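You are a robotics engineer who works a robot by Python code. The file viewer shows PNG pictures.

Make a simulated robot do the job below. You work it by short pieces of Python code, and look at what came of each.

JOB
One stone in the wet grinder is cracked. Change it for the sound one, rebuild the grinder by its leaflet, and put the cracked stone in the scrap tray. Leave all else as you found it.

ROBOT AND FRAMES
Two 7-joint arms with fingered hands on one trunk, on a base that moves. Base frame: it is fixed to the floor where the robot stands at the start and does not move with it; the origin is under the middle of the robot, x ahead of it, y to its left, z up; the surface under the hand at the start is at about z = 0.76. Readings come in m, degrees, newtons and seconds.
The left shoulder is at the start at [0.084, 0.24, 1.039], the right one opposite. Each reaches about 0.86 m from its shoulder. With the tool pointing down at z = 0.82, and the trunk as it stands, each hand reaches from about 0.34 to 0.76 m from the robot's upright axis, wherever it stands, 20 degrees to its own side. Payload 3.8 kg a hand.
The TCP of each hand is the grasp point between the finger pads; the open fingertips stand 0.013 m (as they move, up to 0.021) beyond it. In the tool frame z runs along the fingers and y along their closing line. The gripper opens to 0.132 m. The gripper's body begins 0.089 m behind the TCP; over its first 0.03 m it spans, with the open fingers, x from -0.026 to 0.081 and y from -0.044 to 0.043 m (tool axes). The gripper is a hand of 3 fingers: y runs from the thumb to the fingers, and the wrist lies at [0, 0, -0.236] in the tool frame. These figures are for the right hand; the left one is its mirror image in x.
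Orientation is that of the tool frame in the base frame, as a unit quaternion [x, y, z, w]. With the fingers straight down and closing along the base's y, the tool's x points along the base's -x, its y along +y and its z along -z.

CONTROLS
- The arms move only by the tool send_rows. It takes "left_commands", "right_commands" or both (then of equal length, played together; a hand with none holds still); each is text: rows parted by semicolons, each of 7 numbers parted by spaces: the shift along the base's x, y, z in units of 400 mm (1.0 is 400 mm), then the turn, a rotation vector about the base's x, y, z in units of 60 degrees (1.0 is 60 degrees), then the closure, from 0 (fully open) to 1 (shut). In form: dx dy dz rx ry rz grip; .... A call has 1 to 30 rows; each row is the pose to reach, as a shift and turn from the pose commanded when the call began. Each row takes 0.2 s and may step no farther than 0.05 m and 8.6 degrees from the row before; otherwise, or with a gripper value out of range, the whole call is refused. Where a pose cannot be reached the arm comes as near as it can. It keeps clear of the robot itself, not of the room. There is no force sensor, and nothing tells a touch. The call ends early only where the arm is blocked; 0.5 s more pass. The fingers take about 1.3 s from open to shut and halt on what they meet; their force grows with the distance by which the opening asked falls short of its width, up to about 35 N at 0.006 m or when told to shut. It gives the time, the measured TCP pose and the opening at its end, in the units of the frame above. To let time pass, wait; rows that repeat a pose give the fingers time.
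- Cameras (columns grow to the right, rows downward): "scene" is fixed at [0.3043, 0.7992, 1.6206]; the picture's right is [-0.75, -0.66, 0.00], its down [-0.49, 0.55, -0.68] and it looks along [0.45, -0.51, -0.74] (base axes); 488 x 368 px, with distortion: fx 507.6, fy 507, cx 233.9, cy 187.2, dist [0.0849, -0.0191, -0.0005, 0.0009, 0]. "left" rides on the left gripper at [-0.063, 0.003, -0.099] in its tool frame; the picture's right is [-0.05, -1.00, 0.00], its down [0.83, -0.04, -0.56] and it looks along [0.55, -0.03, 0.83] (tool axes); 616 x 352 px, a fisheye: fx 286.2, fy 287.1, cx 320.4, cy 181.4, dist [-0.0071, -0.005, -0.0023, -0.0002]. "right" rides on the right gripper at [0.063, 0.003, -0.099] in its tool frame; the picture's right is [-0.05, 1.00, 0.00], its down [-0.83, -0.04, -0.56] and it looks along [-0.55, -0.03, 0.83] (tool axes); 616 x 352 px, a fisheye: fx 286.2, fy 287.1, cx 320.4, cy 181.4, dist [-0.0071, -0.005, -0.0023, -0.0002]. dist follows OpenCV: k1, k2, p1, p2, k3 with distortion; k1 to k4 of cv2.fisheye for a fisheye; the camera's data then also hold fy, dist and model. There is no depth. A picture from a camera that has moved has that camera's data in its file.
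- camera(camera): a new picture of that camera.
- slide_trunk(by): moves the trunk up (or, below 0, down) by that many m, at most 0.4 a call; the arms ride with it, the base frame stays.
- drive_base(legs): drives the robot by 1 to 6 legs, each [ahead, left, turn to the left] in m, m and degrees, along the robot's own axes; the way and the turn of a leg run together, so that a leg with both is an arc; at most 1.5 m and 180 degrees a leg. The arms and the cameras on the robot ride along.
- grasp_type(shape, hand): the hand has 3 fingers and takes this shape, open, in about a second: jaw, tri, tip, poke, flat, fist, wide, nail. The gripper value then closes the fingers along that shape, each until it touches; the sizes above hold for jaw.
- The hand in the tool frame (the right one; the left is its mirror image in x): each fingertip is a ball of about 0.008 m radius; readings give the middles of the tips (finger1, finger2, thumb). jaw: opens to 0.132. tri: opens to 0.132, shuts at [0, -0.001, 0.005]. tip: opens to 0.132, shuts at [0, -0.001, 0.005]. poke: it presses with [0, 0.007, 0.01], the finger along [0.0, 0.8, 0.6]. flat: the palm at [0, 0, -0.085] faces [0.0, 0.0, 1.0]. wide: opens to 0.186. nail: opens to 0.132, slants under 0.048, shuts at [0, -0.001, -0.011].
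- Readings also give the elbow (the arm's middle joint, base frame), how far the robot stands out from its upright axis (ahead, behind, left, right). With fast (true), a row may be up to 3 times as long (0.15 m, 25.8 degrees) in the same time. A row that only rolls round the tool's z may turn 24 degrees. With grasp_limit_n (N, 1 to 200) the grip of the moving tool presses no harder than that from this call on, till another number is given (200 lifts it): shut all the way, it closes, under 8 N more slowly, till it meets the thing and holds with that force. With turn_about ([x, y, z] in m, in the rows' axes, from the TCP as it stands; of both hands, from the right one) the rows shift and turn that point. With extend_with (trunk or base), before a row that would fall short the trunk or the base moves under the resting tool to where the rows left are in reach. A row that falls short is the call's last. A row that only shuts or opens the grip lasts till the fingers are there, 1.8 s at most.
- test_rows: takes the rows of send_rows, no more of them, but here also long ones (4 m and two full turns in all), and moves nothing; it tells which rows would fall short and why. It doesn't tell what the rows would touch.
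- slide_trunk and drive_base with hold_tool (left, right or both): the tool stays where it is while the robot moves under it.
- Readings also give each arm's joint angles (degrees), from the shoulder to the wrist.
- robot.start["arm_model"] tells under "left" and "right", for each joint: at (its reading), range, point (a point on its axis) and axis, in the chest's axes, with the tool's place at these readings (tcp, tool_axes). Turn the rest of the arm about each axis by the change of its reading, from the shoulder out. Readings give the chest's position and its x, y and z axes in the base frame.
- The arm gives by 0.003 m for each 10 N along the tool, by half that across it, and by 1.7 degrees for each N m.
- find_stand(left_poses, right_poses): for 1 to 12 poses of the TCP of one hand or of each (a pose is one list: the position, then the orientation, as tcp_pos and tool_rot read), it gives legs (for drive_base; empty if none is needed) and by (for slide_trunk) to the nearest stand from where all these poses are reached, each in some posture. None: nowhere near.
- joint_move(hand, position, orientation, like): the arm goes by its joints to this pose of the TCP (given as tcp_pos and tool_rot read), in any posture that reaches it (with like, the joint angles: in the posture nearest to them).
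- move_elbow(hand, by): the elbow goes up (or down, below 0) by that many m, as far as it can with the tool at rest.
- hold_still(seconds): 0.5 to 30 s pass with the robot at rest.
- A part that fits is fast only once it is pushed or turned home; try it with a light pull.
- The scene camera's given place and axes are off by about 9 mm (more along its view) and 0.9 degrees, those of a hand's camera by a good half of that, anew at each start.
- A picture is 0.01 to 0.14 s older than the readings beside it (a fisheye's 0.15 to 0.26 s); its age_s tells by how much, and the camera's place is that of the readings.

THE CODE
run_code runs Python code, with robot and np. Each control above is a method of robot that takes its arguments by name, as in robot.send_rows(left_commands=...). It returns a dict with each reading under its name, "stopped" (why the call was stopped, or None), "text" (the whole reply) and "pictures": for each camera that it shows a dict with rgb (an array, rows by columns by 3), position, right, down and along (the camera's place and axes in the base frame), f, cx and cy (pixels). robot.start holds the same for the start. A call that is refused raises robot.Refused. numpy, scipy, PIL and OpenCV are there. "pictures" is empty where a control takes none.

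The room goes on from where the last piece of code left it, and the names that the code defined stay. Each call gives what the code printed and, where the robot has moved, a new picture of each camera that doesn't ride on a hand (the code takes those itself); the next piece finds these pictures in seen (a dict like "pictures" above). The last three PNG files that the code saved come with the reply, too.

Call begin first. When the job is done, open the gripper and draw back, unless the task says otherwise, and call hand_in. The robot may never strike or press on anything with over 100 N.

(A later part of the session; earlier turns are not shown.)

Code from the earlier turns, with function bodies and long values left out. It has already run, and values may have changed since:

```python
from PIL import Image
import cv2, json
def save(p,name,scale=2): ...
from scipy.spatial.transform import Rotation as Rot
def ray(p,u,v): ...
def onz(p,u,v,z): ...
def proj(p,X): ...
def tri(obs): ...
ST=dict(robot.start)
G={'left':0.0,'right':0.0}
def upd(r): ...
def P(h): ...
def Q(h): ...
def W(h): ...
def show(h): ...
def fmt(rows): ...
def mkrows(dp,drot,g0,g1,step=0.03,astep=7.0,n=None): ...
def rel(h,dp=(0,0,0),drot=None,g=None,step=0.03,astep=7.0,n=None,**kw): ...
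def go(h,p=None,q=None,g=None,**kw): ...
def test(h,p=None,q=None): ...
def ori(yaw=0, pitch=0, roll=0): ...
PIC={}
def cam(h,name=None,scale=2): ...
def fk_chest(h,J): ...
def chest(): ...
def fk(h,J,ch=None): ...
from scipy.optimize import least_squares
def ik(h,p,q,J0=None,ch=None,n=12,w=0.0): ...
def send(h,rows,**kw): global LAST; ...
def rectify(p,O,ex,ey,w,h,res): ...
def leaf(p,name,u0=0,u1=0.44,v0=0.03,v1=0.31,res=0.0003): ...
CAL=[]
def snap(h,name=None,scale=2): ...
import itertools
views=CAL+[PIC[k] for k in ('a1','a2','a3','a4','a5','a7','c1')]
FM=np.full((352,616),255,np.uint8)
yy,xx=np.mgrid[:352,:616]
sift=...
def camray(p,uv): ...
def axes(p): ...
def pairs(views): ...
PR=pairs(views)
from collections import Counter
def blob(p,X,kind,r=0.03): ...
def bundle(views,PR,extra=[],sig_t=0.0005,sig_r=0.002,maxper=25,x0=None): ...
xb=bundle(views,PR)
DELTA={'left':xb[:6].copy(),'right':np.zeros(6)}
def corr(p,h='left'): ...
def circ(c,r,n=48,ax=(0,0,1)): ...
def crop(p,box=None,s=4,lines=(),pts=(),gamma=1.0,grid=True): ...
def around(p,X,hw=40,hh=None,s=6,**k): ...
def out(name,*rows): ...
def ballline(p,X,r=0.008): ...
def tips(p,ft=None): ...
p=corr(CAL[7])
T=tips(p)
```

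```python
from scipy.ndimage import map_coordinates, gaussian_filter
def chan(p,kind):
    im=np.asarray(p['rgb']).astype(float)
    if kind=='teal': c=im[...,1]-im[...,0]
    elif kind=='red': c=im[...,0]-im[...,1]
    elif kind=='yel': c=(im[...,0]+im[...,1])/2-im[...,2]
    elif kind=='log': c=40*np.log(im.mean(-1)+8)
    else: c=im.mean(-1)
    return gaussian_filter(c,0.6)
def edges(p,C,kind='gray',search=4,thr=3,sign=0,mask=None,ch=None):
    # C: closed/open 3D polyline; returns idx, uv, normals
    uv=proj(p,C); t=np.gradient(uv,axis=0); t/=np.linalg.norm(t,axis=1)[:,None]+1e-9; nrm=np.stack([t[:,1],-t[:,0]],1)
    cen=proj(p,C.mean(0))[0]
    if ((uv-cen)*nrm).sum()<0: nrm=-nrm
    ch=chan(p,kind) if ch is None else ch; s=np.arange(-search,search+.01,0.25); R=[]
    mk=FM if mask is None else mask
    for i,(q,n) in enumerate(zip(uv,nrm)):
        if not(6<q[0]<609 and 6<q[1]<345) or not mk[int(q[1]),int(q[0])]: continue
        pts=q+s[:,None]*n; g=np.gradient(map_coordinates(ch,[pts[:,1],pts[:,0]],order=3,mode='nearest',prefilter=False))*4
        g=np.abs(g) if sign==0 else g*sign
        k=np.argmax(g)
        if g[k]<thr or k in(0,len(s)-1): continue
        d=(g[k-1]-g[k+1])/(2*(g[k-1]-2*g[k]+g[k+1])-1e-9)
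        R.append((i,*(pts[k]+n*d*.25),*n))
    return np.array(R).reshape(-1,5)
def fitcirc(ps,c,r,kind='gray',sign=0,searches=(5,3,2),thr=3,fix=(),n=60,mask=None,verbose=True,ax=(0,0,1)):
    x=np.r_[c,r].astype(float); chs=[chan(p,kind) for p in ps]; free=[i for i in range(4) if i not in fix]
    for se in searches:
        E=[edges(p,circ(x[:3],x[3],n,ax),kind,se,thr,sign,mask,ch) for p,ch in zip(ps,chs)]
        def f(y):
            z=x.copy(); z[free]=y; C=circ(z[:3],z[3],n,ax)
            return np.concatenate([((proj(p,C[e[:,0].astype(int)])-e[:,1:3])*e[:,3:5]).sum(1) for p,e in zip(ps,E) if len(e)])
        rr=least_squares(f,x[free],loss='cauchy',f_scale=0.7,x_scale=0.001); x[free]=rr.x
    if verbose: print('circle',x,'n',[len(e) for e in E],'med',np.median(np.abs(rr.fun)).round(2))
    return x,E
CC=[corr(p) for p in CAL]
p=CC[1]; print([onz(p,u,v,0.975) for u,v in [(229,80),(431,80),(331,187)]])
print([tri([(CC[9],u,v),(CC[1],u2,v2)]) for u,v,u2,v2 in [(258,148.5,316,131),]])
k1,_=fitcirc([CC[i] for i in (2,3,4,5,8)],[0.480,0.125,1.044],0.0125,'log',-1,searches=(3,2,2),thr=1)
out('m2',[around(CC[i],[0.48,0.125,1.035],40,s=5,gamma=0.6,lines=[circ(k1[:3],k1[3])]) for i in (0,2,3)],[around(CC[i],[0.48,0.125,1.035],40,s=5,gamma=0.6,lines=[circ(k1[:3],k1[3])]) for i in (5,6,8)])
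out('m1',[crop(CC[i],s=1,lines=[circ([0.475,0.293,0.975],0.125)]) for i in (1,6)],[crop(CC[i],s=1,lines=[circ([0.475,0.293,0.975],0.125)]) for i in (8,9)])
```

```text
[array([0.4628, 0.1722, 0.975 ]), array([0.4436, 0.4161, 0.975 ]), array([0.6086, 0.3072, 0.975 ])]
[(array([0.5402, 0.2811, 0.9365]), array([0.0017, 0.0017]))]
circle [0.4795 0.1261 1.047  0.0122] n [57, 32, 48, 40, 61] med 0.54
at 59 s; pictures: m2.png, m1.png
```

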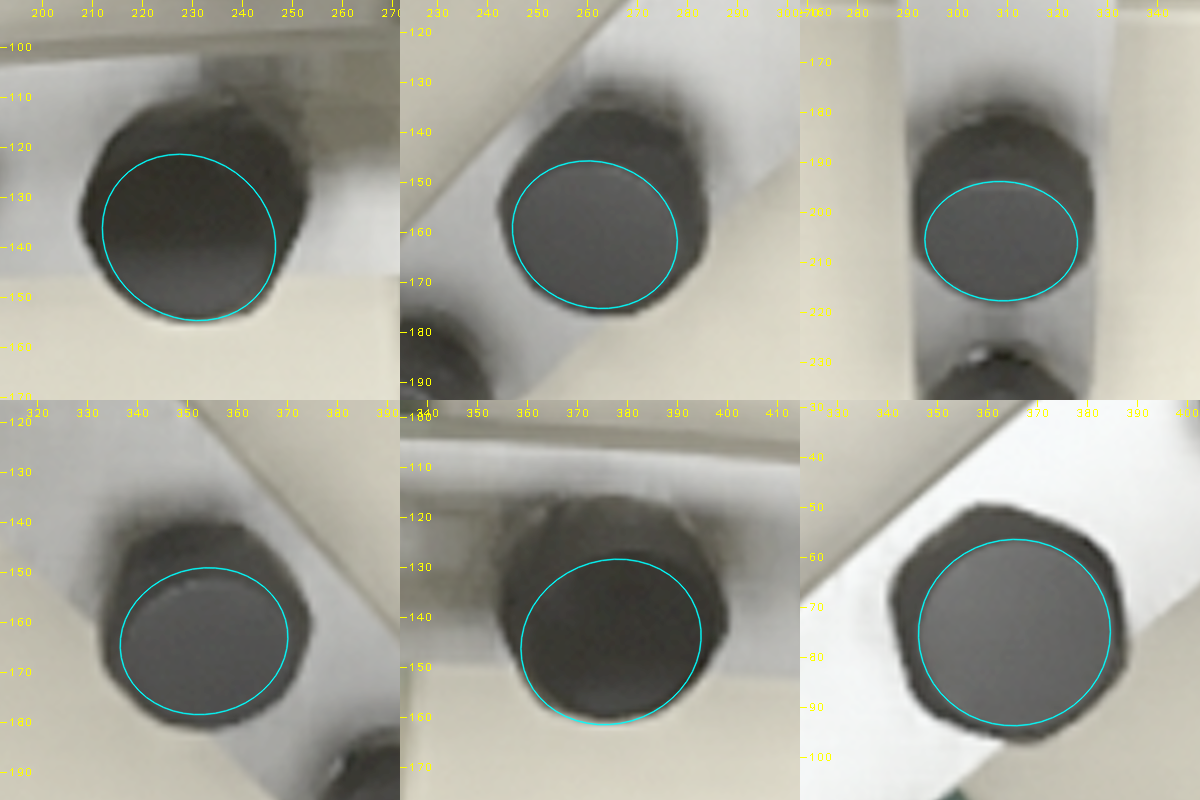

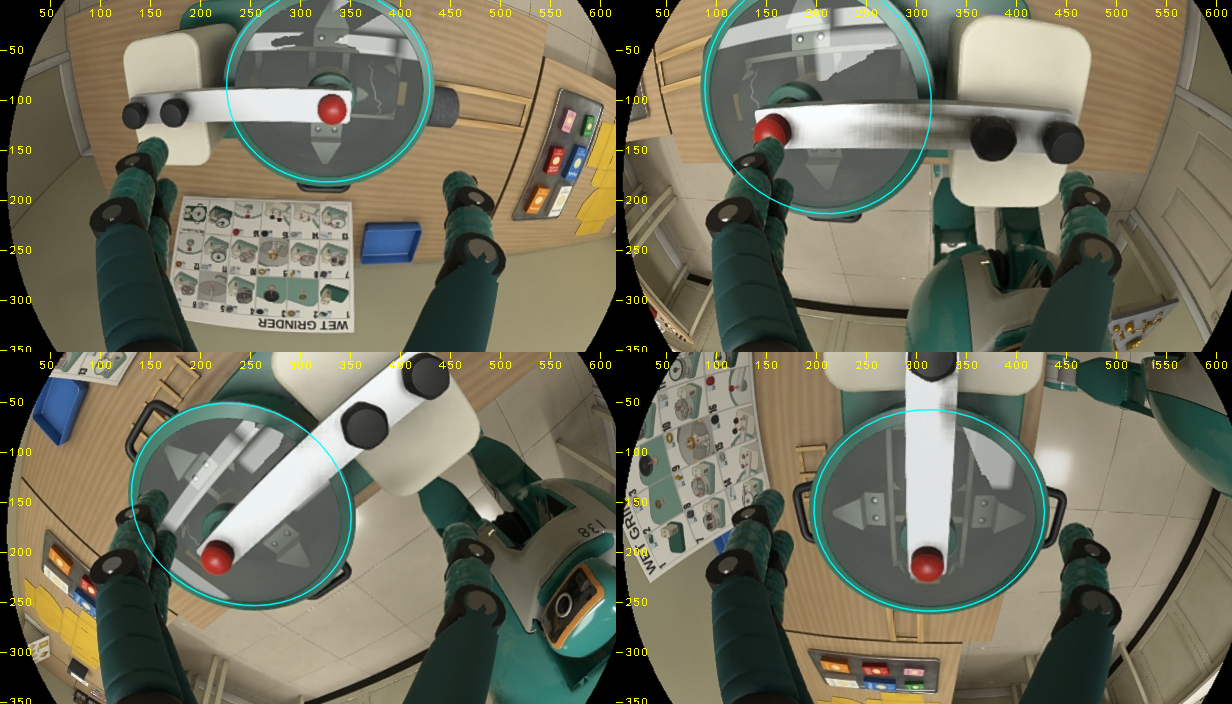

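```python
ims=[]
tl=[(0,(0.50,0.15,1.11),Rot.from_euler('y',-30,degrees=True)*ori(0)),
    (1,(0.50,0.15,1.11),Rot.from_euler('x',-30,degrees=True)*ori(0)),
    (2,(0.48,0.20,1.11),Rot.from_euler('x',-35,degrees=True)*ori(90)),
    (3,(0.48,0.14,1.10),Rot.from_euler('y',-30,degrees=True)*ori(90)),
    (4,(0.45,0.13,1.09),Rot.from_euler('y',-25,degrees=True)*ori(170)),
    (5,(0.45,0.29,1.07),Rot.from_euler('y',-30,degrees=True)*ori(175))]
go('left',(0.49,0.17,1.12),ori(0),astep=8)
for k,pos,q in tl:
    if k==5: go('left',(0.44,0.29,1.11))
    go('left',pos,q,astep=8); p=snap('left'); CAL.append(p); ims.append(p['rgb']); print(k,P('left'),ST['left_joint angles'],ST['left_elbow'])
Image.fromarray(np.vstack([np.hstack(ims[i:i+2]) for i in (0,2,4)])).save('m1.png')
```

```text
0 [0.497  0.1513 1.1095] [107.3, 70.2, -74.9, 129.5, -96.8, 83.3, -5.0] [0.3121, 0.4432, 1.3177]
1 [0.5013 0.1503 1.1075] [92.9, 76.1, -67.2, 105.2, -56.4, 72.9, -41.0] [0.2942, 0.4802, 1.2718]
2 [0.4799 0.1997 1.111 ] [96.0, 87.8, -77.0, 107.9, -45.1, 68.5, 35.9] [0.2379, 0.5106, 1.2898]
3 [0.4799 0.1403 1.0999] [118.1, 69.6, -86.6, 133.3, -95.8, 77.6, 91.3] [0.3064, 0.4315, 1.35]
4 [0.45   0.1296 1.0899] [101.9, 65.2, -66.8, 134.6, -93.8, 90.3, 172.6] [0.3345, 0.4291, 1.295]
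5 [0.4495 0.2903 1.0705] [84.1, 100.9, -62.2, 142.3, -98.0, 72.6, 152.0] [0.1678, 0.54, 1.2894]
at 80 s; pictures: scene, m1.png
```

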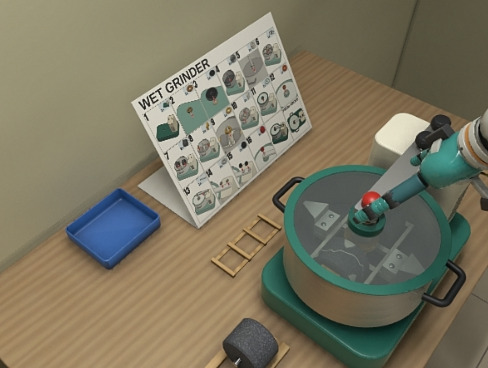

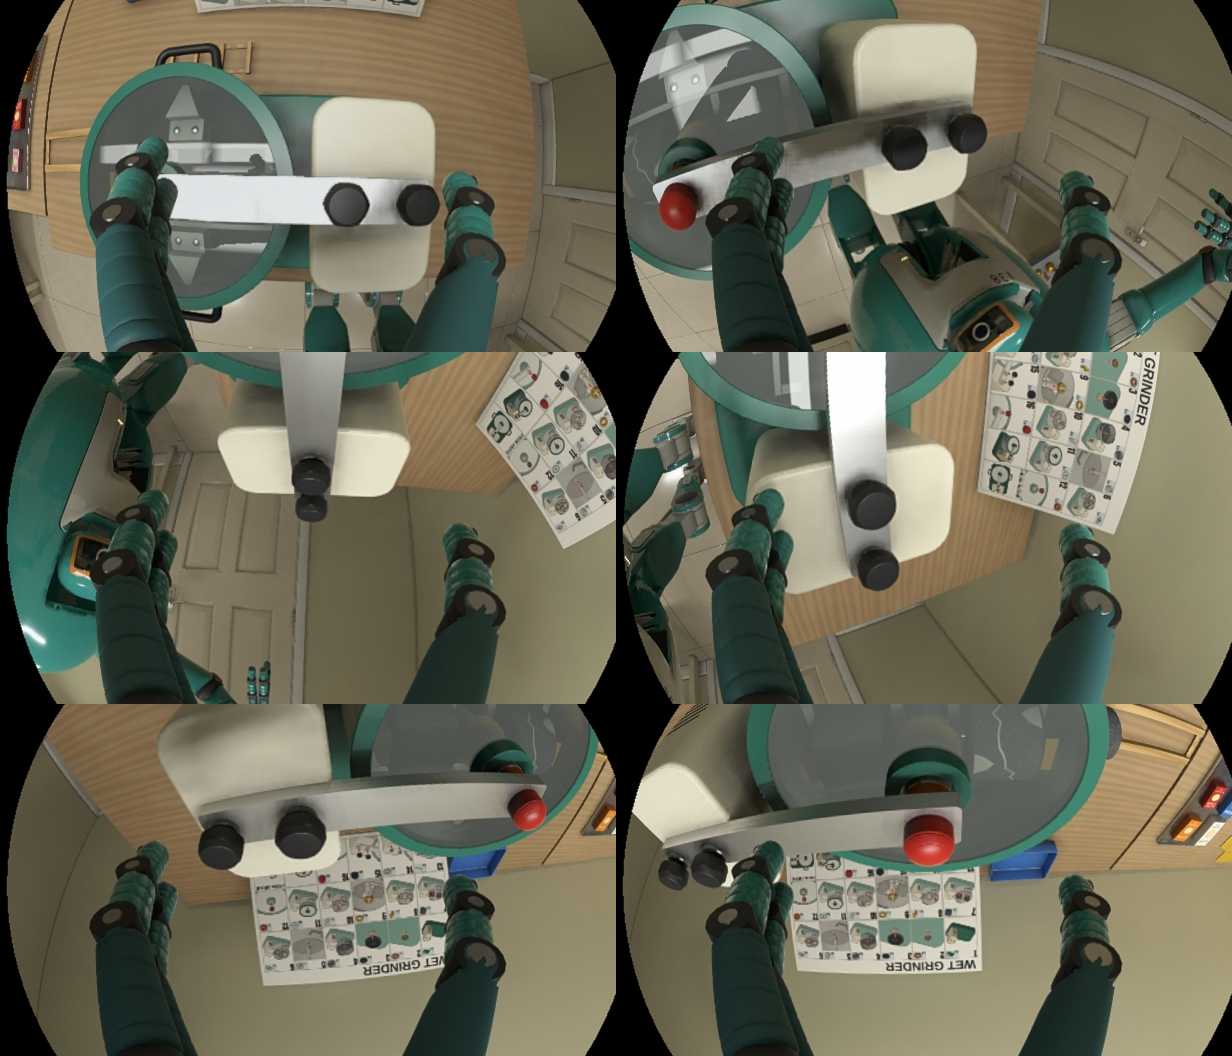

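```python
go('left',(0.46,0.29,1.14),ori(150),astep=8)
views=CAL+[PIC[k] for k in ('a1','a2','a3','a4','a5','a7','c1')]
PR=pairs(views); print(len(PR))
xb=bundle(views,PR,maxper=15); DELTA['left']=xb[:6].copy()
CC=[corr(p) for p in CAL]
lid,El=fitcirc(CC,[0.475,0.293,0.975],0.118,'teal',1,searches=(6,4,3,3),thr=3,n=120)
k1,E1=fitcirc([CC[i] for i in (2,3,4,5,8,10,11,13)],k1[:3],k1[3],'log',-1,searches=(3,2,2),thr=1)
out('m1',[crop(CC[i],s=1,lines=[circ(lid[:3],lid[3])]) for i in (1,6)],[crop(CC[i],s=1,lines=[circ(lid[:3],lid[3])]) for i in (10,15)])
out('m2',[around(CC[i],[0.48,0.125,1.035],40,s=5,gamma=0.6,lines=[circ(k1[:3],k1[3])]) for i in (10,11,12)],[around(CC[i],[0.48,0.125,1.035],40,s=5,gamma=0.6,lines=[circ(k1[:3],k1[3])]) for i in (13,14,15)])
```

```text
14266
rot deg [ 0.2571  0.7354 -0.3158] +- [0.0485 0.0496 0.0571] t mm [ 4.7067 -2.5141 -7.9938] +- [0.2829 0.5889 0.6762] med px 0.15828256300359614 viewdev [0.5151 1.2348 0.7918 0.6584 0.4177 0.587 ]
circle [0.4748 0.2937 0.975  0.1147] n [81, 96, 55, 50, 17, 54, 74, 99, 83, 114, 80, 41, 17, 25, 59, 68] med 0.51
circle [0.4795 0.1255 1.0441 0.0122] n [52, 32, 57, 54, 61, 51, 9, 32] med 0.65
at 81 s; pictures: scene, m1.png, m2.png
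```

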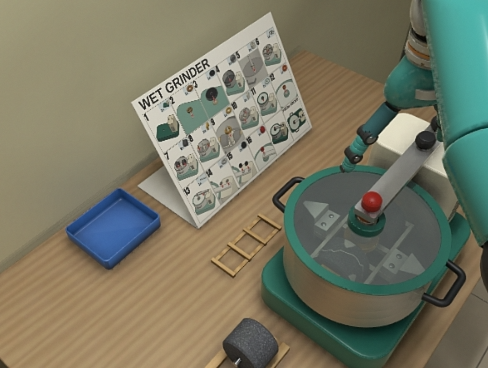

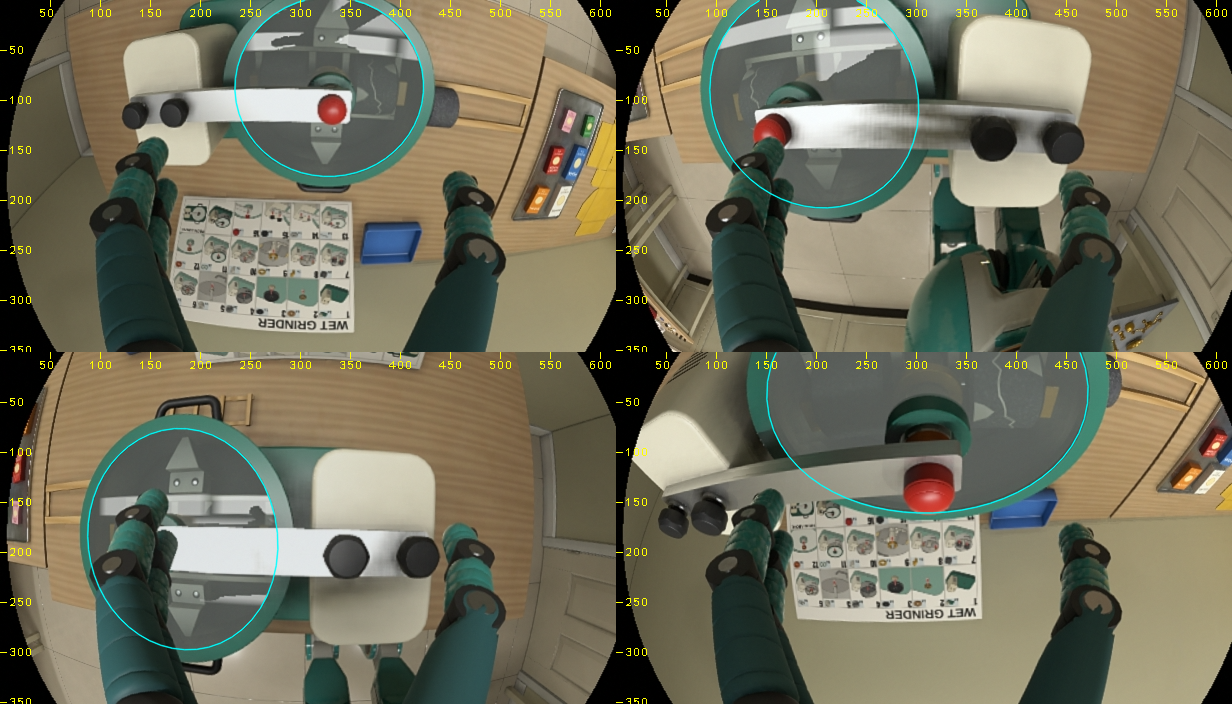

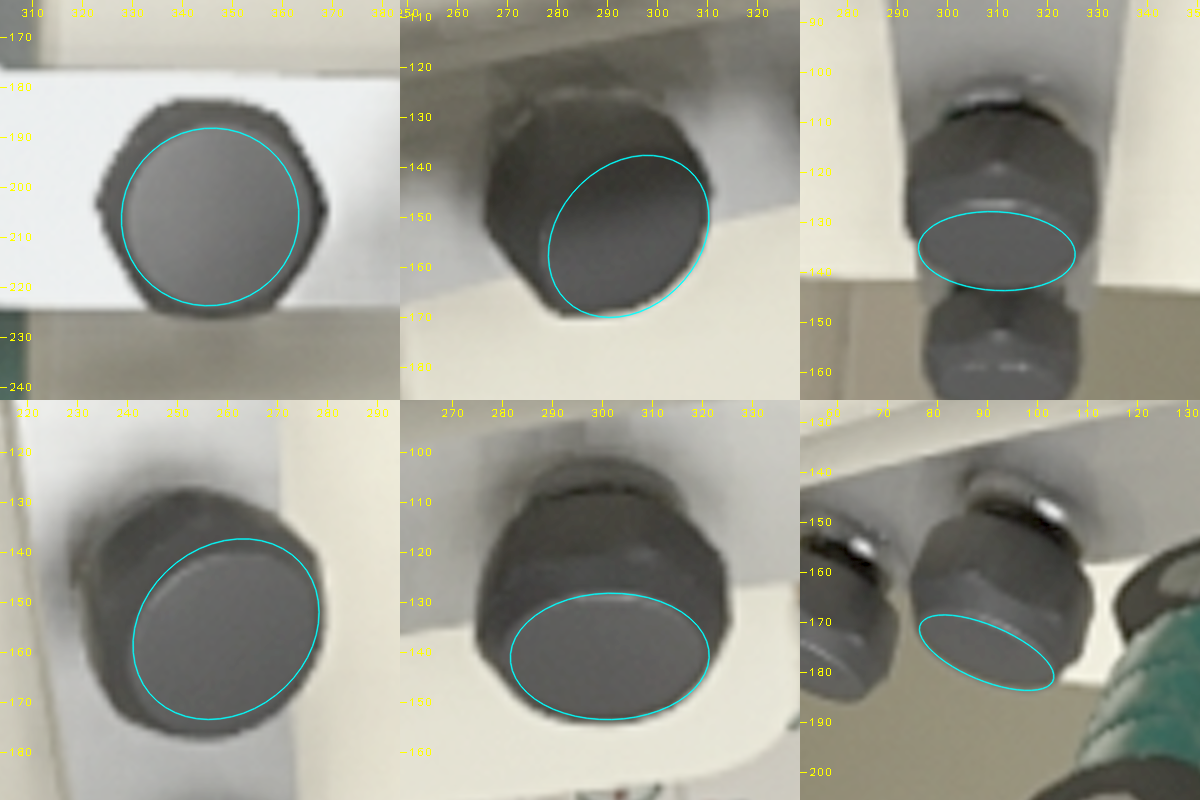

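```python
def bundle2(views,PR,circs,sig_t=0.0006,sig_r=0.002,maxper=10,x0=None):
    rng=np.random.default_rng(0); by={}
    for a in PR: by.setdefault((a[0],a[1]),[]).append(a)
    sel=[]
    for k,v in by.items(): sel+= [v[i] for i in rng.permutation(len(v))[:maxper]]
    I=np.array([a[0] for a in sel]);J=np.array([a[1] for a in sel]);a=np.array([x[2] for x in sel]);b=np.array([x[3] for x in sel])
    M=np.array([axes(p) for p in views]); O=np.array([p['position'] for p in views]); n=len(views)
    def cams(x):
        Rd=Rot.from_rotvec(x[:3]).as_matrix(); v=x[6:6+6*n].reshape(n,6)
        return Rot.from_rotvec(v[:,:3]*sig_r).as_matrix()@M@Rd, O+M@x[3:6]+v[:,3:]*sig_t
    def pv(i,Mi,Oi):
        q=dict(views[i]); q['position']=Oi[i]; q['right'],q['down'],q['along']=Mi[i].T; q['corr']=True; return q
    def f(x):
        Mi,Oi=cams(x)
        A=np.einsum('nij,nj->ni',Mi[I],a);B=np.einsum('nij,nj->ni',Mi[J],b);t=Oi[J]-Oi[I]; t/=np.linalg.norm(t,axis=1)[:,None]
        e=np.einsum('ni,ni->n',np.cross(A,B),t)/np.sqrt((np.cross(B,t)**2).sum(1)+(np.cross(A,t)**2).sum(1))*286/0.5
        es=[e]
        for k,(c,idx,E,nn) in enumerate(circs):
            z=x[6+6*n+4*k:][:4]; C=circ(z[:3],z[3],nn)
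            for i,ee in zip(idx,E):
                if len(ee): es.append(((proj(pv(i,Mi,Oi),C[ee[:,0].astype(int)])-ee[:,1:3])*ee[:,3:5]).sum(1)/0.5)
        e=np.concatenate(es); e=np.sign(e)*np.sqrt(2*np.log1p(e*e/2))
        return np.r_[e*0.5,x[6:6+6*n],x[:3]/0.01,x[3:6]/0.005]
    r=least_squares(f,np.r_[x0,np.concatenate([c[0] for c in circs])],x_scale=np.r_[[.01]*3,[.005]*3,[1]*(6*n),[.001]*(4*len(circs))],max_nfev=25)
    C=np.linalg.inv(r.jac.T@r.jac)
    print('rot deg',np.degrees(r.x[:3]),'t mm',r.x[3:6]*1000,'+-',np.sqrt(np.diag(C)[3:6])*1000,'viewdev',r.x[6:6+6*n].reshape(n,6).std(0)); print(r.x[6+6*n:].reshape(-1,4))
    Mi,Oi=cams(r.x)
    return r.x[:6+6*n],[pv(i,Mi,Oi) for i in range(n)]
xb2,VV=bundle2(views,PR,[(lid,range(16),El,120),(k1,(2,3,4,5,8,10,11,13),E1,60)],x0=xb)
DELTA['left']=xb2[:6].copy()
lid,El=fitcirc(VV[:16],lid[:3],lid[3],'teal',1,searches=(3,2),thr=3,n=120)
k1,E1=fitcirc([VV[i] for i in (2,3,4,5,8,10,11,13)],k1[:3],k1[3],'log',-1,searches=(2,2),thr=1)
k2,E2=fitcirc([VV[i] for i in (2,3,4,5,8,10,11,13)],k1[:3]+[0.0015,-0.055,0],k1[3],'log',-1,searches=(3,2,2),thr=1)
p=corr(CAL[7]); T=tips(p)
out('m1',[around(p,T[0],45,45,lines=[ballline(p,t) for t in T]),around(p,T[2],45,45,lines=[ballline(p,t) for t in T])])
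out('m2',crop(VV[15],(250,20,390,180),s=7,gamma=0.7,lines=[circ([lid[0],lid[1],z],0.0135) for z in (1.02,1.03)]))
out('m3',crop(VV[14],(180,70,350,180),s=7,gamma=0.7,lines=[circ(k1[:3],k1[3]),circ(k2[:3],k2[3]),circ([k1[0],k1[1],1.02],0.011)]))
```

```text
rot deg [ 0.1752  0.7155 -0.3248] t mm [ 4.9993 -3.9242 -7.499 ] +- [0.2017 0.4356 0.599 ] viewdev [0.4388 1.1386 0.7092 0.8282 0.7481 0.7651]
[[0.4747 0.2938 0.9731 0.1148]
 [0.4798 0.1243 1.0401 0.0123]]
circle [0.4747 0.2938 0.9731 0.1148] n [80, 98, 55, 49, 17, 55, 74, 101, 87, 113, 80, 41, 16, 27, 59, 69] med 0.12
circle [0.4798 0.1242 1.0398 0.0123] n [61, 38, 58, 54, 61, 61, 31, 58] med 0.35
circle [0.4815 0.0693 1.0397 0.0121] n [59, 43, 57, 47, 61, 49, 40, 45] med 0.3
at 81 s; pictures: m1.png, m2.png, m3.png
```

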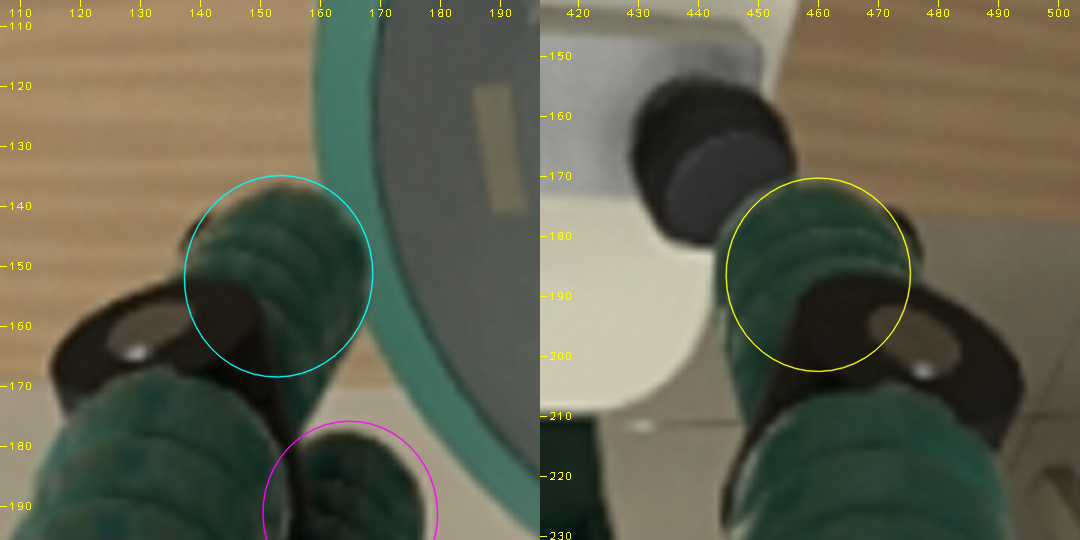

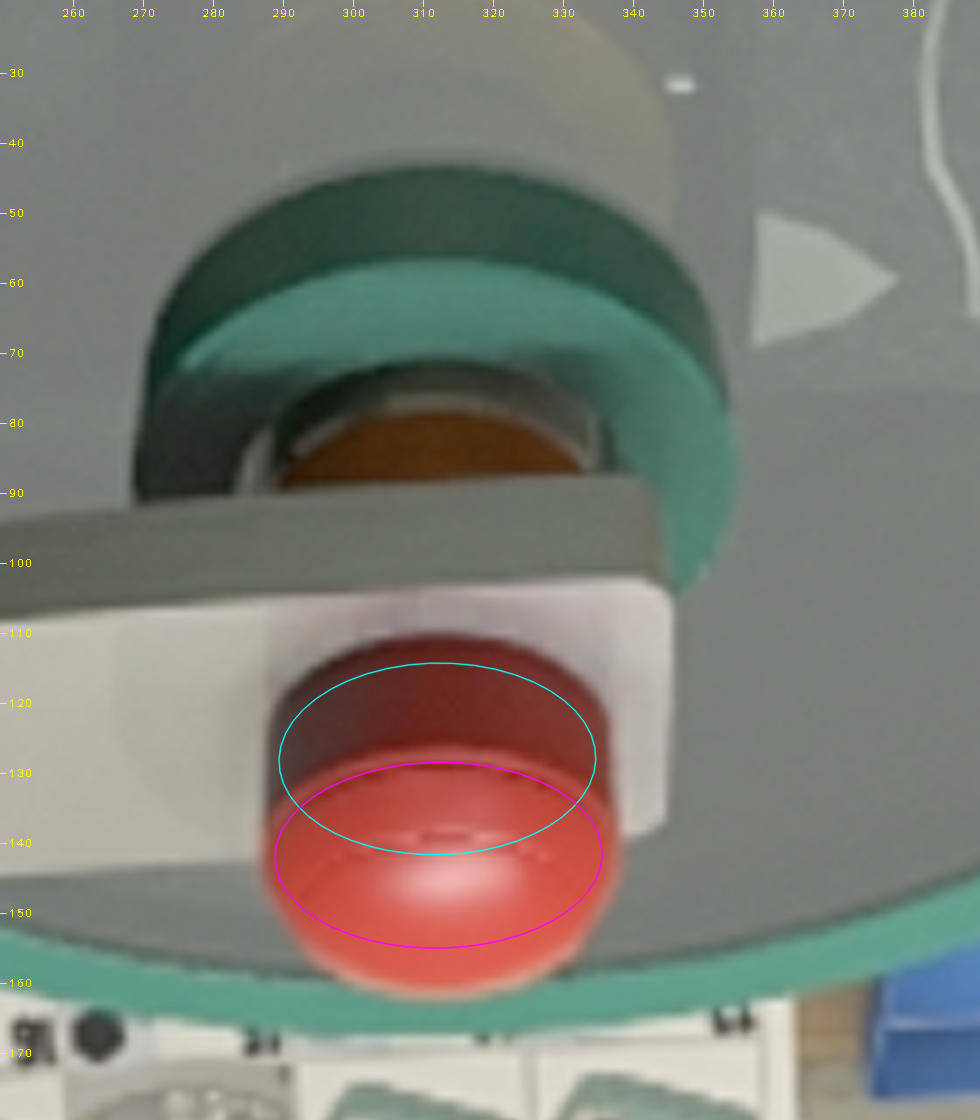

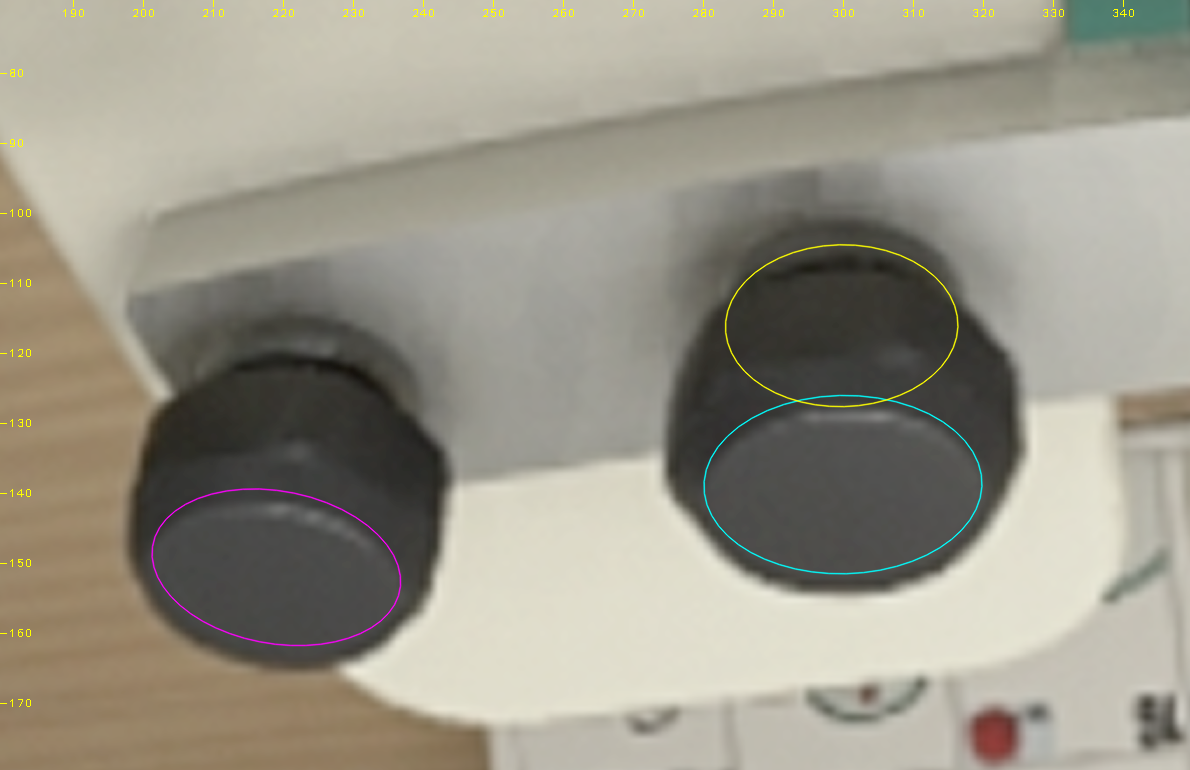

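```python
print('arm corner',tri([(VV[15],343.5,103),(VV[1],350.5,92.5)]))
for z in (1.016,1.018,1.020):
    print(z,[onz(VV[15],*uv,z)[:2] for uv in [(300,104),(270,143.5)]],[onz(VV[10],*uv,z)[:2] for uv in [(315,176.5),(315,223.5)]],[onz(VV[14],*uv,z)[:2] for uv in [(260,99),(260,137)]])
go('left',(0.46,0.40,1.15),ori(90),astep=8)
def grip(h,g,**kw):
    return send(h,[(np.zeros(3),np.zeros(3),g)]*2,**kw)
ims=[]
for sh in ('jaw','tip','nail','tri'):
    upd(robot.grasp_type(shape=sh,hand='left')); G['left']=0
    for g in (0.5,0.7,0.85,1.0):
        grip('left',g); print(sh,g,W('left'),ST['left_fingertips'])
        if g==0.85: ims.append(crop(cam('left'),(200,100,420,330),2))
upd(robot.grasp_type(shape='jaw',hand='left')); G['left']=0
out('m1',ims[:2],ims[2:])
```

```text
arm corner (array([0.4585, 0.3124, 1.0146]), array([0.0001, 0.0001]))
1.016 [array([0.4567, 0.288 ]), array([0.4942, 0.2649])] [array([0.4977, 0.1464]), array([0.4615, 0.1445])] [array([0.4633, 0.1009]), array([0.5   , 0.0912])]
1.018 [array([0.4545, 0.2881]), array([0.4913, 0.2655])] [array([0.4978, 0.1464]), array([0.4619, 0.1446])] [array([0.4616, 0.1016]), array([0.4978, 0.092 ])]
1.02 [array([0.4523, 0.2883]), array([0.4884, 0.2662])] [array([0.4979, 0.1465]), array([0.4624, 0.1447])] [array([0.4598, 0.1022]), array([0.4955, 0.0928])]
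jaw 0.5 0.0651 [[-0.0123, 0.0398, 0.0052], [0.0119, 0.0389, 0.0056], [-0.0004, -0.0425, 0.0034]]
jaw 0.7 0.0386 [[-0.0124, 0.0267, 0.0047], [0.0118, 0.0273, 0.0049], [0.0002, -0.0282, 0.0043]]
jaw 0.85 0.0181 [[-0.0119, 0.0132, 0.0046], [0.0119, 0.0142, 0.0035], [-0.0003, -0.0133, 0.0023]]
jaw 1.0 0.0001 [[-0.0116, -0.0007, 0.0015], [0.0117, -0.0006, 0.0023], [-0.0004, 0.005, -0.0007]]
tip 0.5 0.0663 [[-0.0119, 0.0407, 0.0046], [0.0124, 0.0415, 0.0055], [-0.0001, -0.0418, 0.0038]]
tip 0.7 0.0406 [[-0.0121, 0.0269, 0.0046], [0.0118, 0.0273, 0.0049], [0.0, -0.0278, 0.0046]]
tip 0.85 0.0194 [[-0.0114, 0.0165, 0.0049], [0.0122, 0.0172, 0.0045], [-0.0001, -0.0172, 0.004]]
tip 1.0 0.0 [[-0.0112, 0.0006, 0.0022], [0.0118, 0.0003, 0.0026], [0.0, 0.0026, -0.0003]]
nail 0.5 0.0664 [[-0.0117, 0.0389, 0.0017], [0.0121, 0.0384, 0.0025], [0.0, -0.0414, 0.002]]
nail 0.7 0.0394 [[-0.013, 0.0274, -0.011], [0.0116, 0.0279, -0.0116], [0.0, -0.029, -0.0125]]
nail 0.85 0.019 [[-0.0121, 0.0178, -0.0101], [0.0113, 0.0168, -0.0112], [0.0004, -0.0175, -0.0116]]
nail 1.0 0.0001 [[-0.012, 0.0009, -0.0134], [0.0125, 0.0007, -0.0128], [-0.0005, -0.0031, -0.0146]]
tri 0.5 0.0656 [[-0.0115, 0.0406, 0.0053], [0.0117, 0.0413, 0.0053], [-0.0003, -0.0416, 0.0044]]
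tri 0.7 0.0401 [[-0.0117, 0.0268, 0.0052], [0.0119, 0.0267, 0.0052], [-0.0002, -0.0275, 0.0043]]
tri 0.85 0.0204 [[-0.0122, 0.0169, 0.0053], [0.0123, 0.0166, 0.0054], [0.0003, -0.0179, 0.0028]]
tri 1.0 0.0 [[-0.0122, -0.0023, 0.0017], [0.0119, -0.0018, 0.0021], [0.0002, 0.0019, -0.0001]]
at 114 s; pictures: scene, m1.png
```

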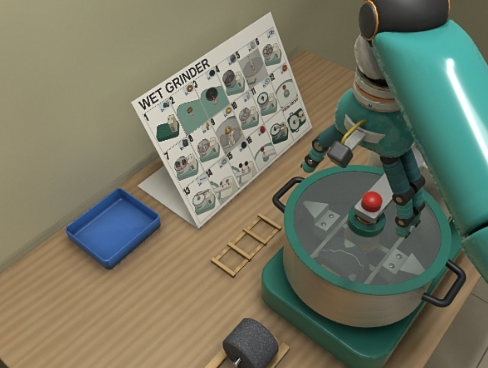

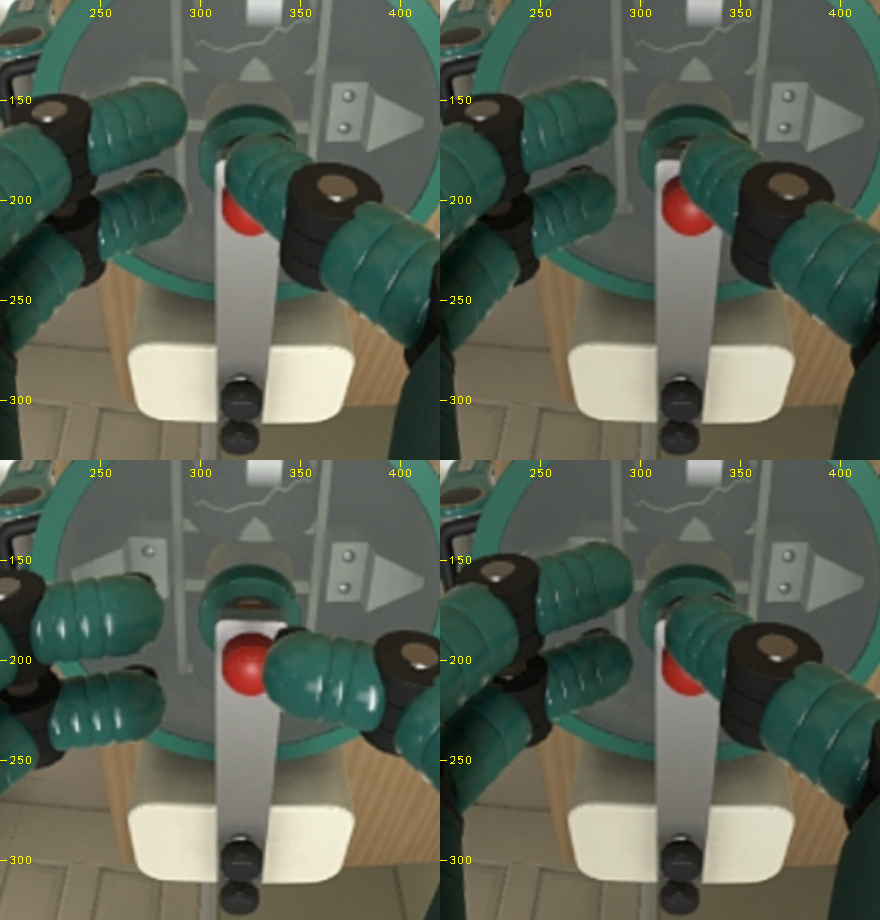

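```python
C0=np.array([0.4747,0.2938]); GY=1.73
K1=k1[:2].copy(); K2=k2[:2].copy()
def sc(h,name=None,scale=2):
    p=corr(snap(h)); p['ft']=ST[h+'_fingertips']
    if name: PIC[name]=p
    return p
def at(xy,z,q,off=(0,0.0013,0)):
    return np.array([xy[0],xy[1],z])-q.apply(off)
def fine(h,p,q,tol=0.0007,**kw):
    go(h,p,q,**kw)
    if np.linalg.norm(P(h)-p)>tol*2: go(h,p,q)
q=ori(90+GY)
go('left',at(C0,1.08,q),q,g=0.6); fine('left',at(C0,1.058,q),q); show('left')
p=sc('left','r0'); T=tips(p)
out('m1',crop(p,(220,80,420,260),5,lines=[circ([*C0,1.016],0.0145),circ([*C0,1.029],0.0145)]+[ballline(p,t) for t in T]))
```

```text
left t=117.5 p=[0.4765 0.2954 1.0571] x=[ 0.032 -0.999  0.003] y=[-0.999 -0.033 -0.006] z=[ 0.006 -0.003 -1.   ] w=0.0522 J=[87.8, 83.1, -64.0, 112.2, -75.9, 94.2, 52.2] elb=[0.2667, 0.5064, 1.2629] stop=None
at 118 s; pictures: scene, m1.png
```

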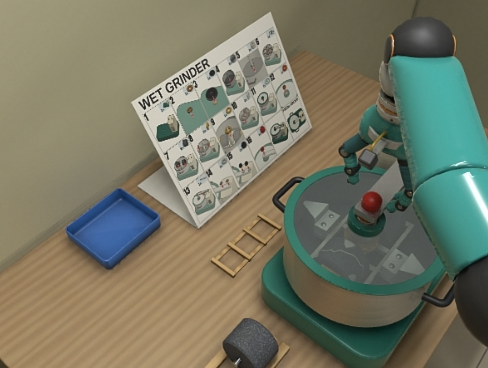

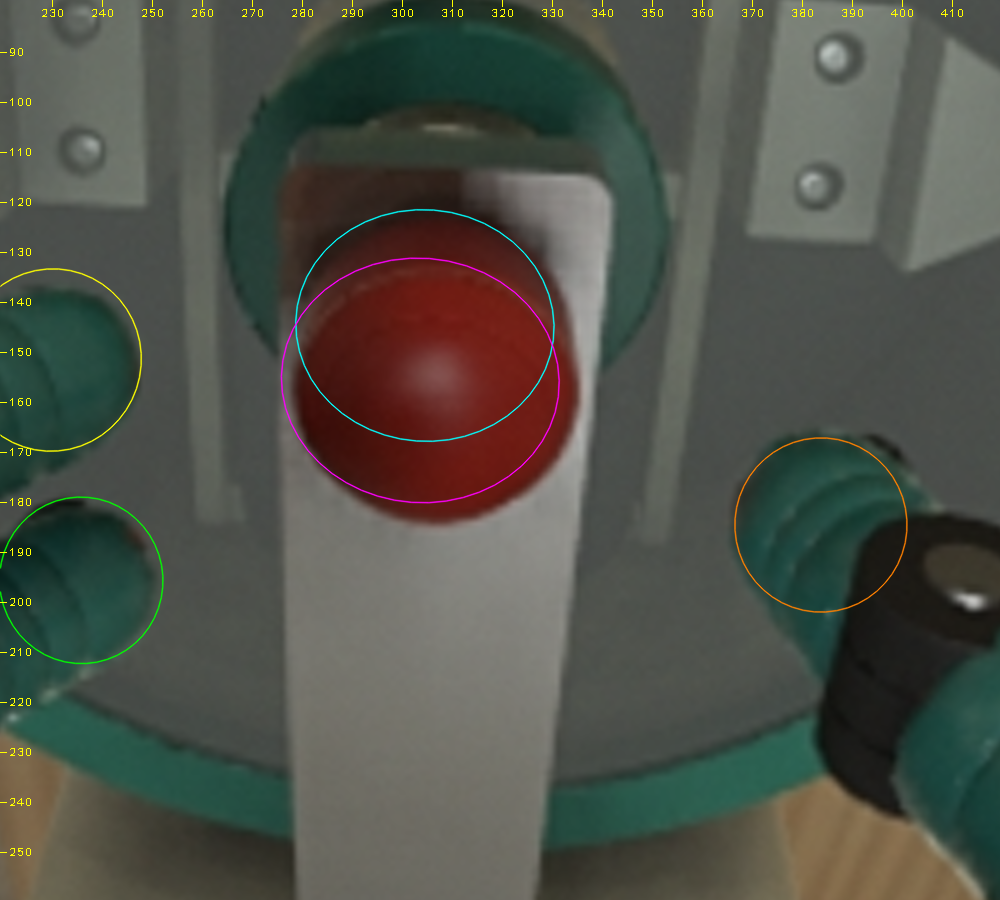

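```python
res=[]
for i in range(6):
    d=np.array([[0,0,0.03],[0.03,0,0.02],[0,0.03,0.02],[-0.03,0,0.02],[0,-0.03,0.02],[0,0,0.08]][i])
    rel('left',d); rel('left',-d); p=sc('left')
    b=blob(p,[*C0,1.028],'red')[0]; X=onz(p,*b,1.028)
    e=(Q('left')*q.inv()).as_rotvec()
    pf,Rf,_=fk('left',ST['left_joint angles'])
    print(P('left'),np.degrees(e).round(2),'px',b.round(2),X,'fk',pf,np.degrees((Rot.from_matrix(Rf)*q.inv()).as_rotvec()).round(2))
```

```text
[0.4761 0.2958 1.0563] [-0.32 -0.33  0.13] px [307.24 154.86] [0.4762 0.2972 1.028 ] fk [0.477  0.296  1.0551] [-0.19 -0.22  0.14]
[0.4766 0.2956 1.0566] [-0.24 -0.25  0.05] px [307.22 155.17] [0.4765 0.2972 1.028 ] fk [0.4756 0.295  1.0583] [-0.17 -0.29  0.08]
[0.4762 0.2961 1.0565] [-0.24 -0.25  0.05] px [306.15 154.95] [0.4762 0.295  1.028 ] fk [0.4763 0.2955 1.0589] [-0.19 -0.31  0.09]
[0.4774 0.2956 1.0551] [-0.24 -0.41  0.05] px [304.25 156.74] [0.4751 0.2952 1.028 ] fk [0.4773 0.2953 1.057 ] [-0.18 -0.33  0.03]
[0.4769 0.2953 1.0575] [-0.24 -0.41  0.05] px [303.87 154.5 ] [0.4761 0.2961 1.028 ] fk [0.4779 0.2952 1.0589] [-0.18 -0.38  0.2 ]
[0.4779 0.2959 1.0561] [-0.24 -0.41  0.05] px [304.01 155.33] [0.4752 0.2959 1.028 ] fk [0.478  0.2953 1.0566] [-0.16 -0.29  0.08]
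at 131 s; pictures: scene
```

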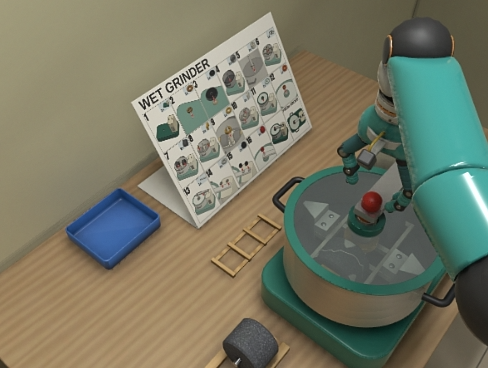

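```python
D=np.array([np.r_[p['rot'].inv().apply(p['position']-p['tcp'])*1000,np.degrees(Rot.from_matrix(p['rot'].inv().as_matrix()@axes(p)).as_rotvec())] for p in CAL])
print(D.round(2)); print(D.mean(0),D.std(0))
for i in range(3):
    r=robot.hold_still(seconds=0.5); c=robot.camera(camera='left'); print(r['left_tcp_pos'],r['left_tool_rot'],c['pictures']['left']['position'],c['pictures']['left']['along'],list(c.keys()))
```

```text
[[-63.18   2.8  -99.22 -25.85  27.32 -89.95]
 [-61.13   2.91 -98.94 -25.79  27.17 -90.03]
 [-64.64   3.31 -97.87 -26.    27.32 -89.94]
 [-62.8    4.52 -97.94 -25.93  27.28 -90.08]
 [-63.9    3.42 -97.03 -25.95  27.25 -90.17]
 [-62.27   4.34 -99.01 -25.86  27.14 -90.  ]
 [-62.7    3.8  -98.47 -25.95  27.24 -89.99]
 [-63.12   3.45 -99.14 -25.96  27.2  -89.8 ]
 [-60.13   4.47 -98.42 -25.91  27.33 -89.98]
 [-62.68   2.5  -98.52 -26.03  27.23 -90.01]
 [-64.28   4.43 -98.23 -25.97  27.31 -89.87]
 [-63.51   4.   -98.75 -26.1   27.36 -89.95]
 [-64.05   3.88 -99.51 -25.94  27.49 -89.87]
 [-61.95   2.99 -97.93 -25.89  27.47 -90.15]
 [-61.63   1.87 -98.72 -25.87  27.47 -90.05]
 [-62.98   1.88 -97.96 -25.79  27.33 -89.99]]
[-62.8079   3.4107 -98.4792 -25.9245  27.3069 -89.9892] [1.1586 0.8411 0.6167 0.0791 0.1013 0.0931]
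[0.4779, 0.2959, 1.0563] [0.718, -0.696, 0.004, -0.001] [0.471  0.3592 1.154 ] [ 0.0509 -0.5567 -0.8291] ['stopped', 'text', 'taken', 'pictures']
[0.4779, 0.2959, 1.0563] [0.718, -0.696, 0.004, -0.001] [0.471  0.3592 1.1541] [ 0.051  -0.5567 -0.8291] ['stopped', 'text', 'taken', 'pictures']
[0.4779, 0.2959, 1.0563] [0.718, -0.696, 0.004, -0.001] [0.471  0.3592 1.154 ] [ 0.0509 -0.5567 -0.8292] ['stopped', 'text', 'taken', 'pictures']
at 132 s; pictures: scene
```

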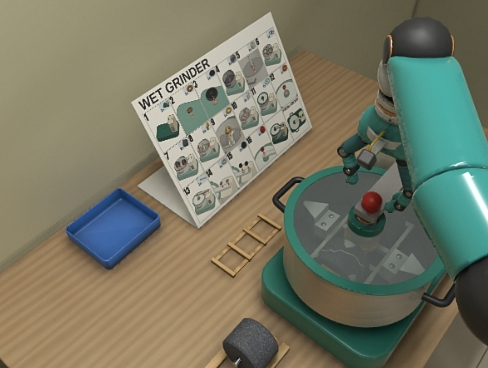

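```python
MT={'left':D[:,:3].mean(0)/1000}; MR={'left':Rot.from_rotvec(np.radians(D[:,3:].mean(0)))}
def sc(h,name=None,wait=True):
    if wait: upd(robot.hold_still(seconds=0.5))
    p=dict(robot.camera(camera=h)['pictures'][h]); p['hand']=h
    Rc=Rot.from_matrix(axes(p))*MR[h].inv(); Rt=Rot.concatenate([Rc,Q(h)]).mean()
    pc=np.array(p['position'])-Rt.apply(MT[h]); pt=(pc+P(h))/2
    p['tcp']=pt; p['rot']=Rt; p['position']=pt+Rt.apply(MT[h]); p['right'],p['down'],p['along']=(Rt*MR[h]).as_matrix().T
    p=corr(p); p['ft']=ST[h+'_fingertips']
    ST[h+'_tcp_pos']=list(pt); ST[h+'_tool_rot']=list(Rt.as_quat())
    if name: PIC[name]=p
    return p
def tips(p): return [p['tcp']+p['rot'].apply(f) for f in p['ft']]
p=sc('left')
go('left',at(C0,1.030,q),q,step=0.012); p=sc('left','r1'); show('left')
a=crop(p,(220,100,400,260),4,lines=[circ([*C0,1.016],0.0145),circ([*C0,1.029],0.0145)])
grip('left',1.0,grasp_limit_n=15); p=sc('left','r2'); show('left'); print(p['ft'])
b=crop(p,(220,100,400,260),4,lines=[circ([*C0,1.016],0.0145),circ([*C0,1.029],0.0145)])
out('m1',[a,b])
```

```text
left t=134.1 p=[0.4749 0.2934 1.0308] x=[ 0.03  -1.    -0.003] y=[-1.    -0.03   0.001] z=[-0.001  0.003 -1.   ] w=0.0524 J=[83.8, 81.5, -64.8, 112.8, -79.0, 91.7, 52.8] elb=[0.2665, 0.5043, 1.2523] stop=None
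left t=136.5 p=[0.4758 0.2938 1.0299] x=[ 0.033 -0.999 -0.003] y=[-0.999 -0.033 -0.   ] z=[-0.     0.003 -1.   ] w=0.021 J=[83.7, 81.5, -64.8, 112.8, -79.0, 91.6, 52.8] elb=[0.2665, 0.5043, 1.2523] stop=None
[[-0.0126, 0.0175, 0.0045], [0.0126, 0.0178, 0.0049], [0.0, -0.0199, 0.0042]]
at 137 s; pictures: scene, m1.png
```

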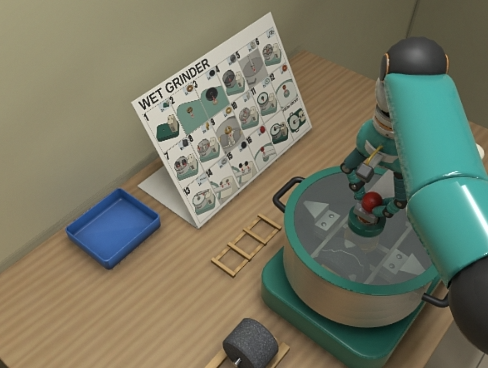

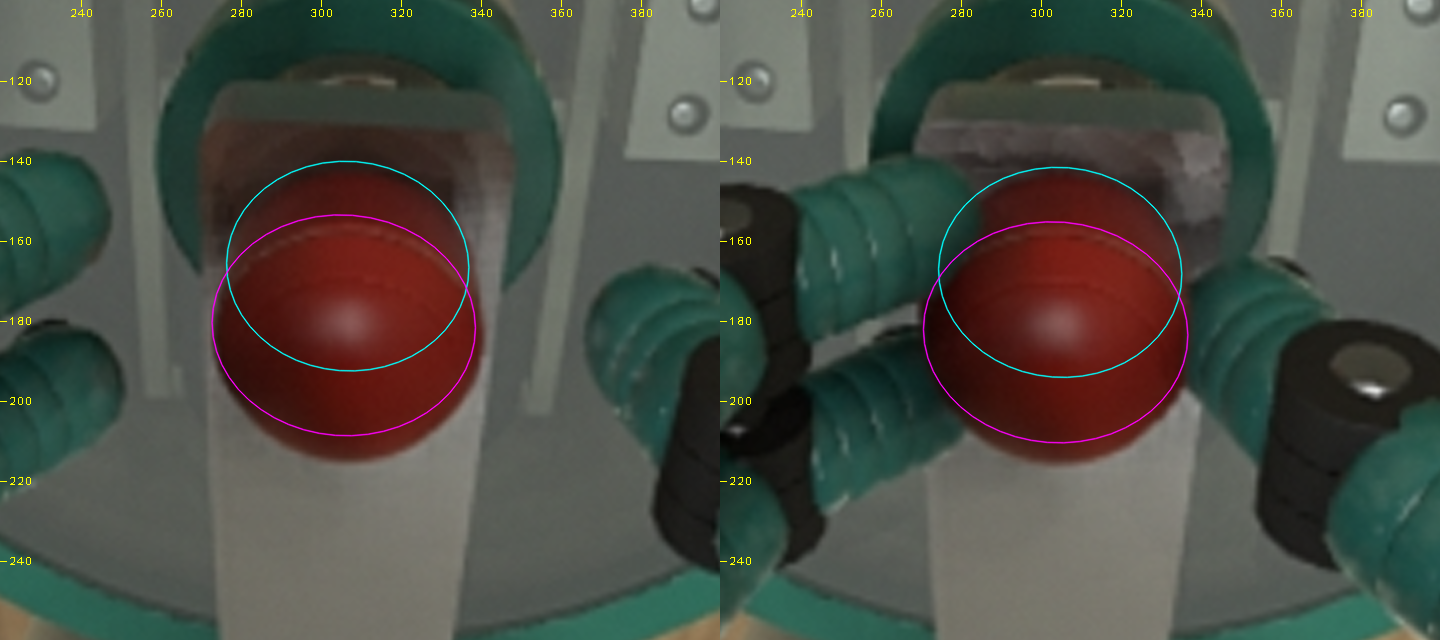

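```python
REC={'red':(P('left'),Q('left'),W('left'))}
ims=[]
for i in range(2):
    rel('left',(0,0,0.003)); p=sc('left'); print(P('left'),W('left'),p['ft'])
    ims.append(crop(p,(220,100,400,260),4,lines=[circ([*C0,1.016],0.0145)]))
out('m1',ims)
```

```text
[0.4754 0.2935 1.0311] 0.0207 [[-0.0126, 0.0175, 0.0045], [0.0126, 0.0178, 0.0049], [0.0, -0.0199, 0.0042]]
[0.4745 0.2937 1.0372] 0.0206 [[-0.0126, 0.0175, 0.0045], [0.0126, 0.0178, 0.0049], [0.0, -0.0199, 0.0042]]
at 139 s; pictures: scene, m1.png
```

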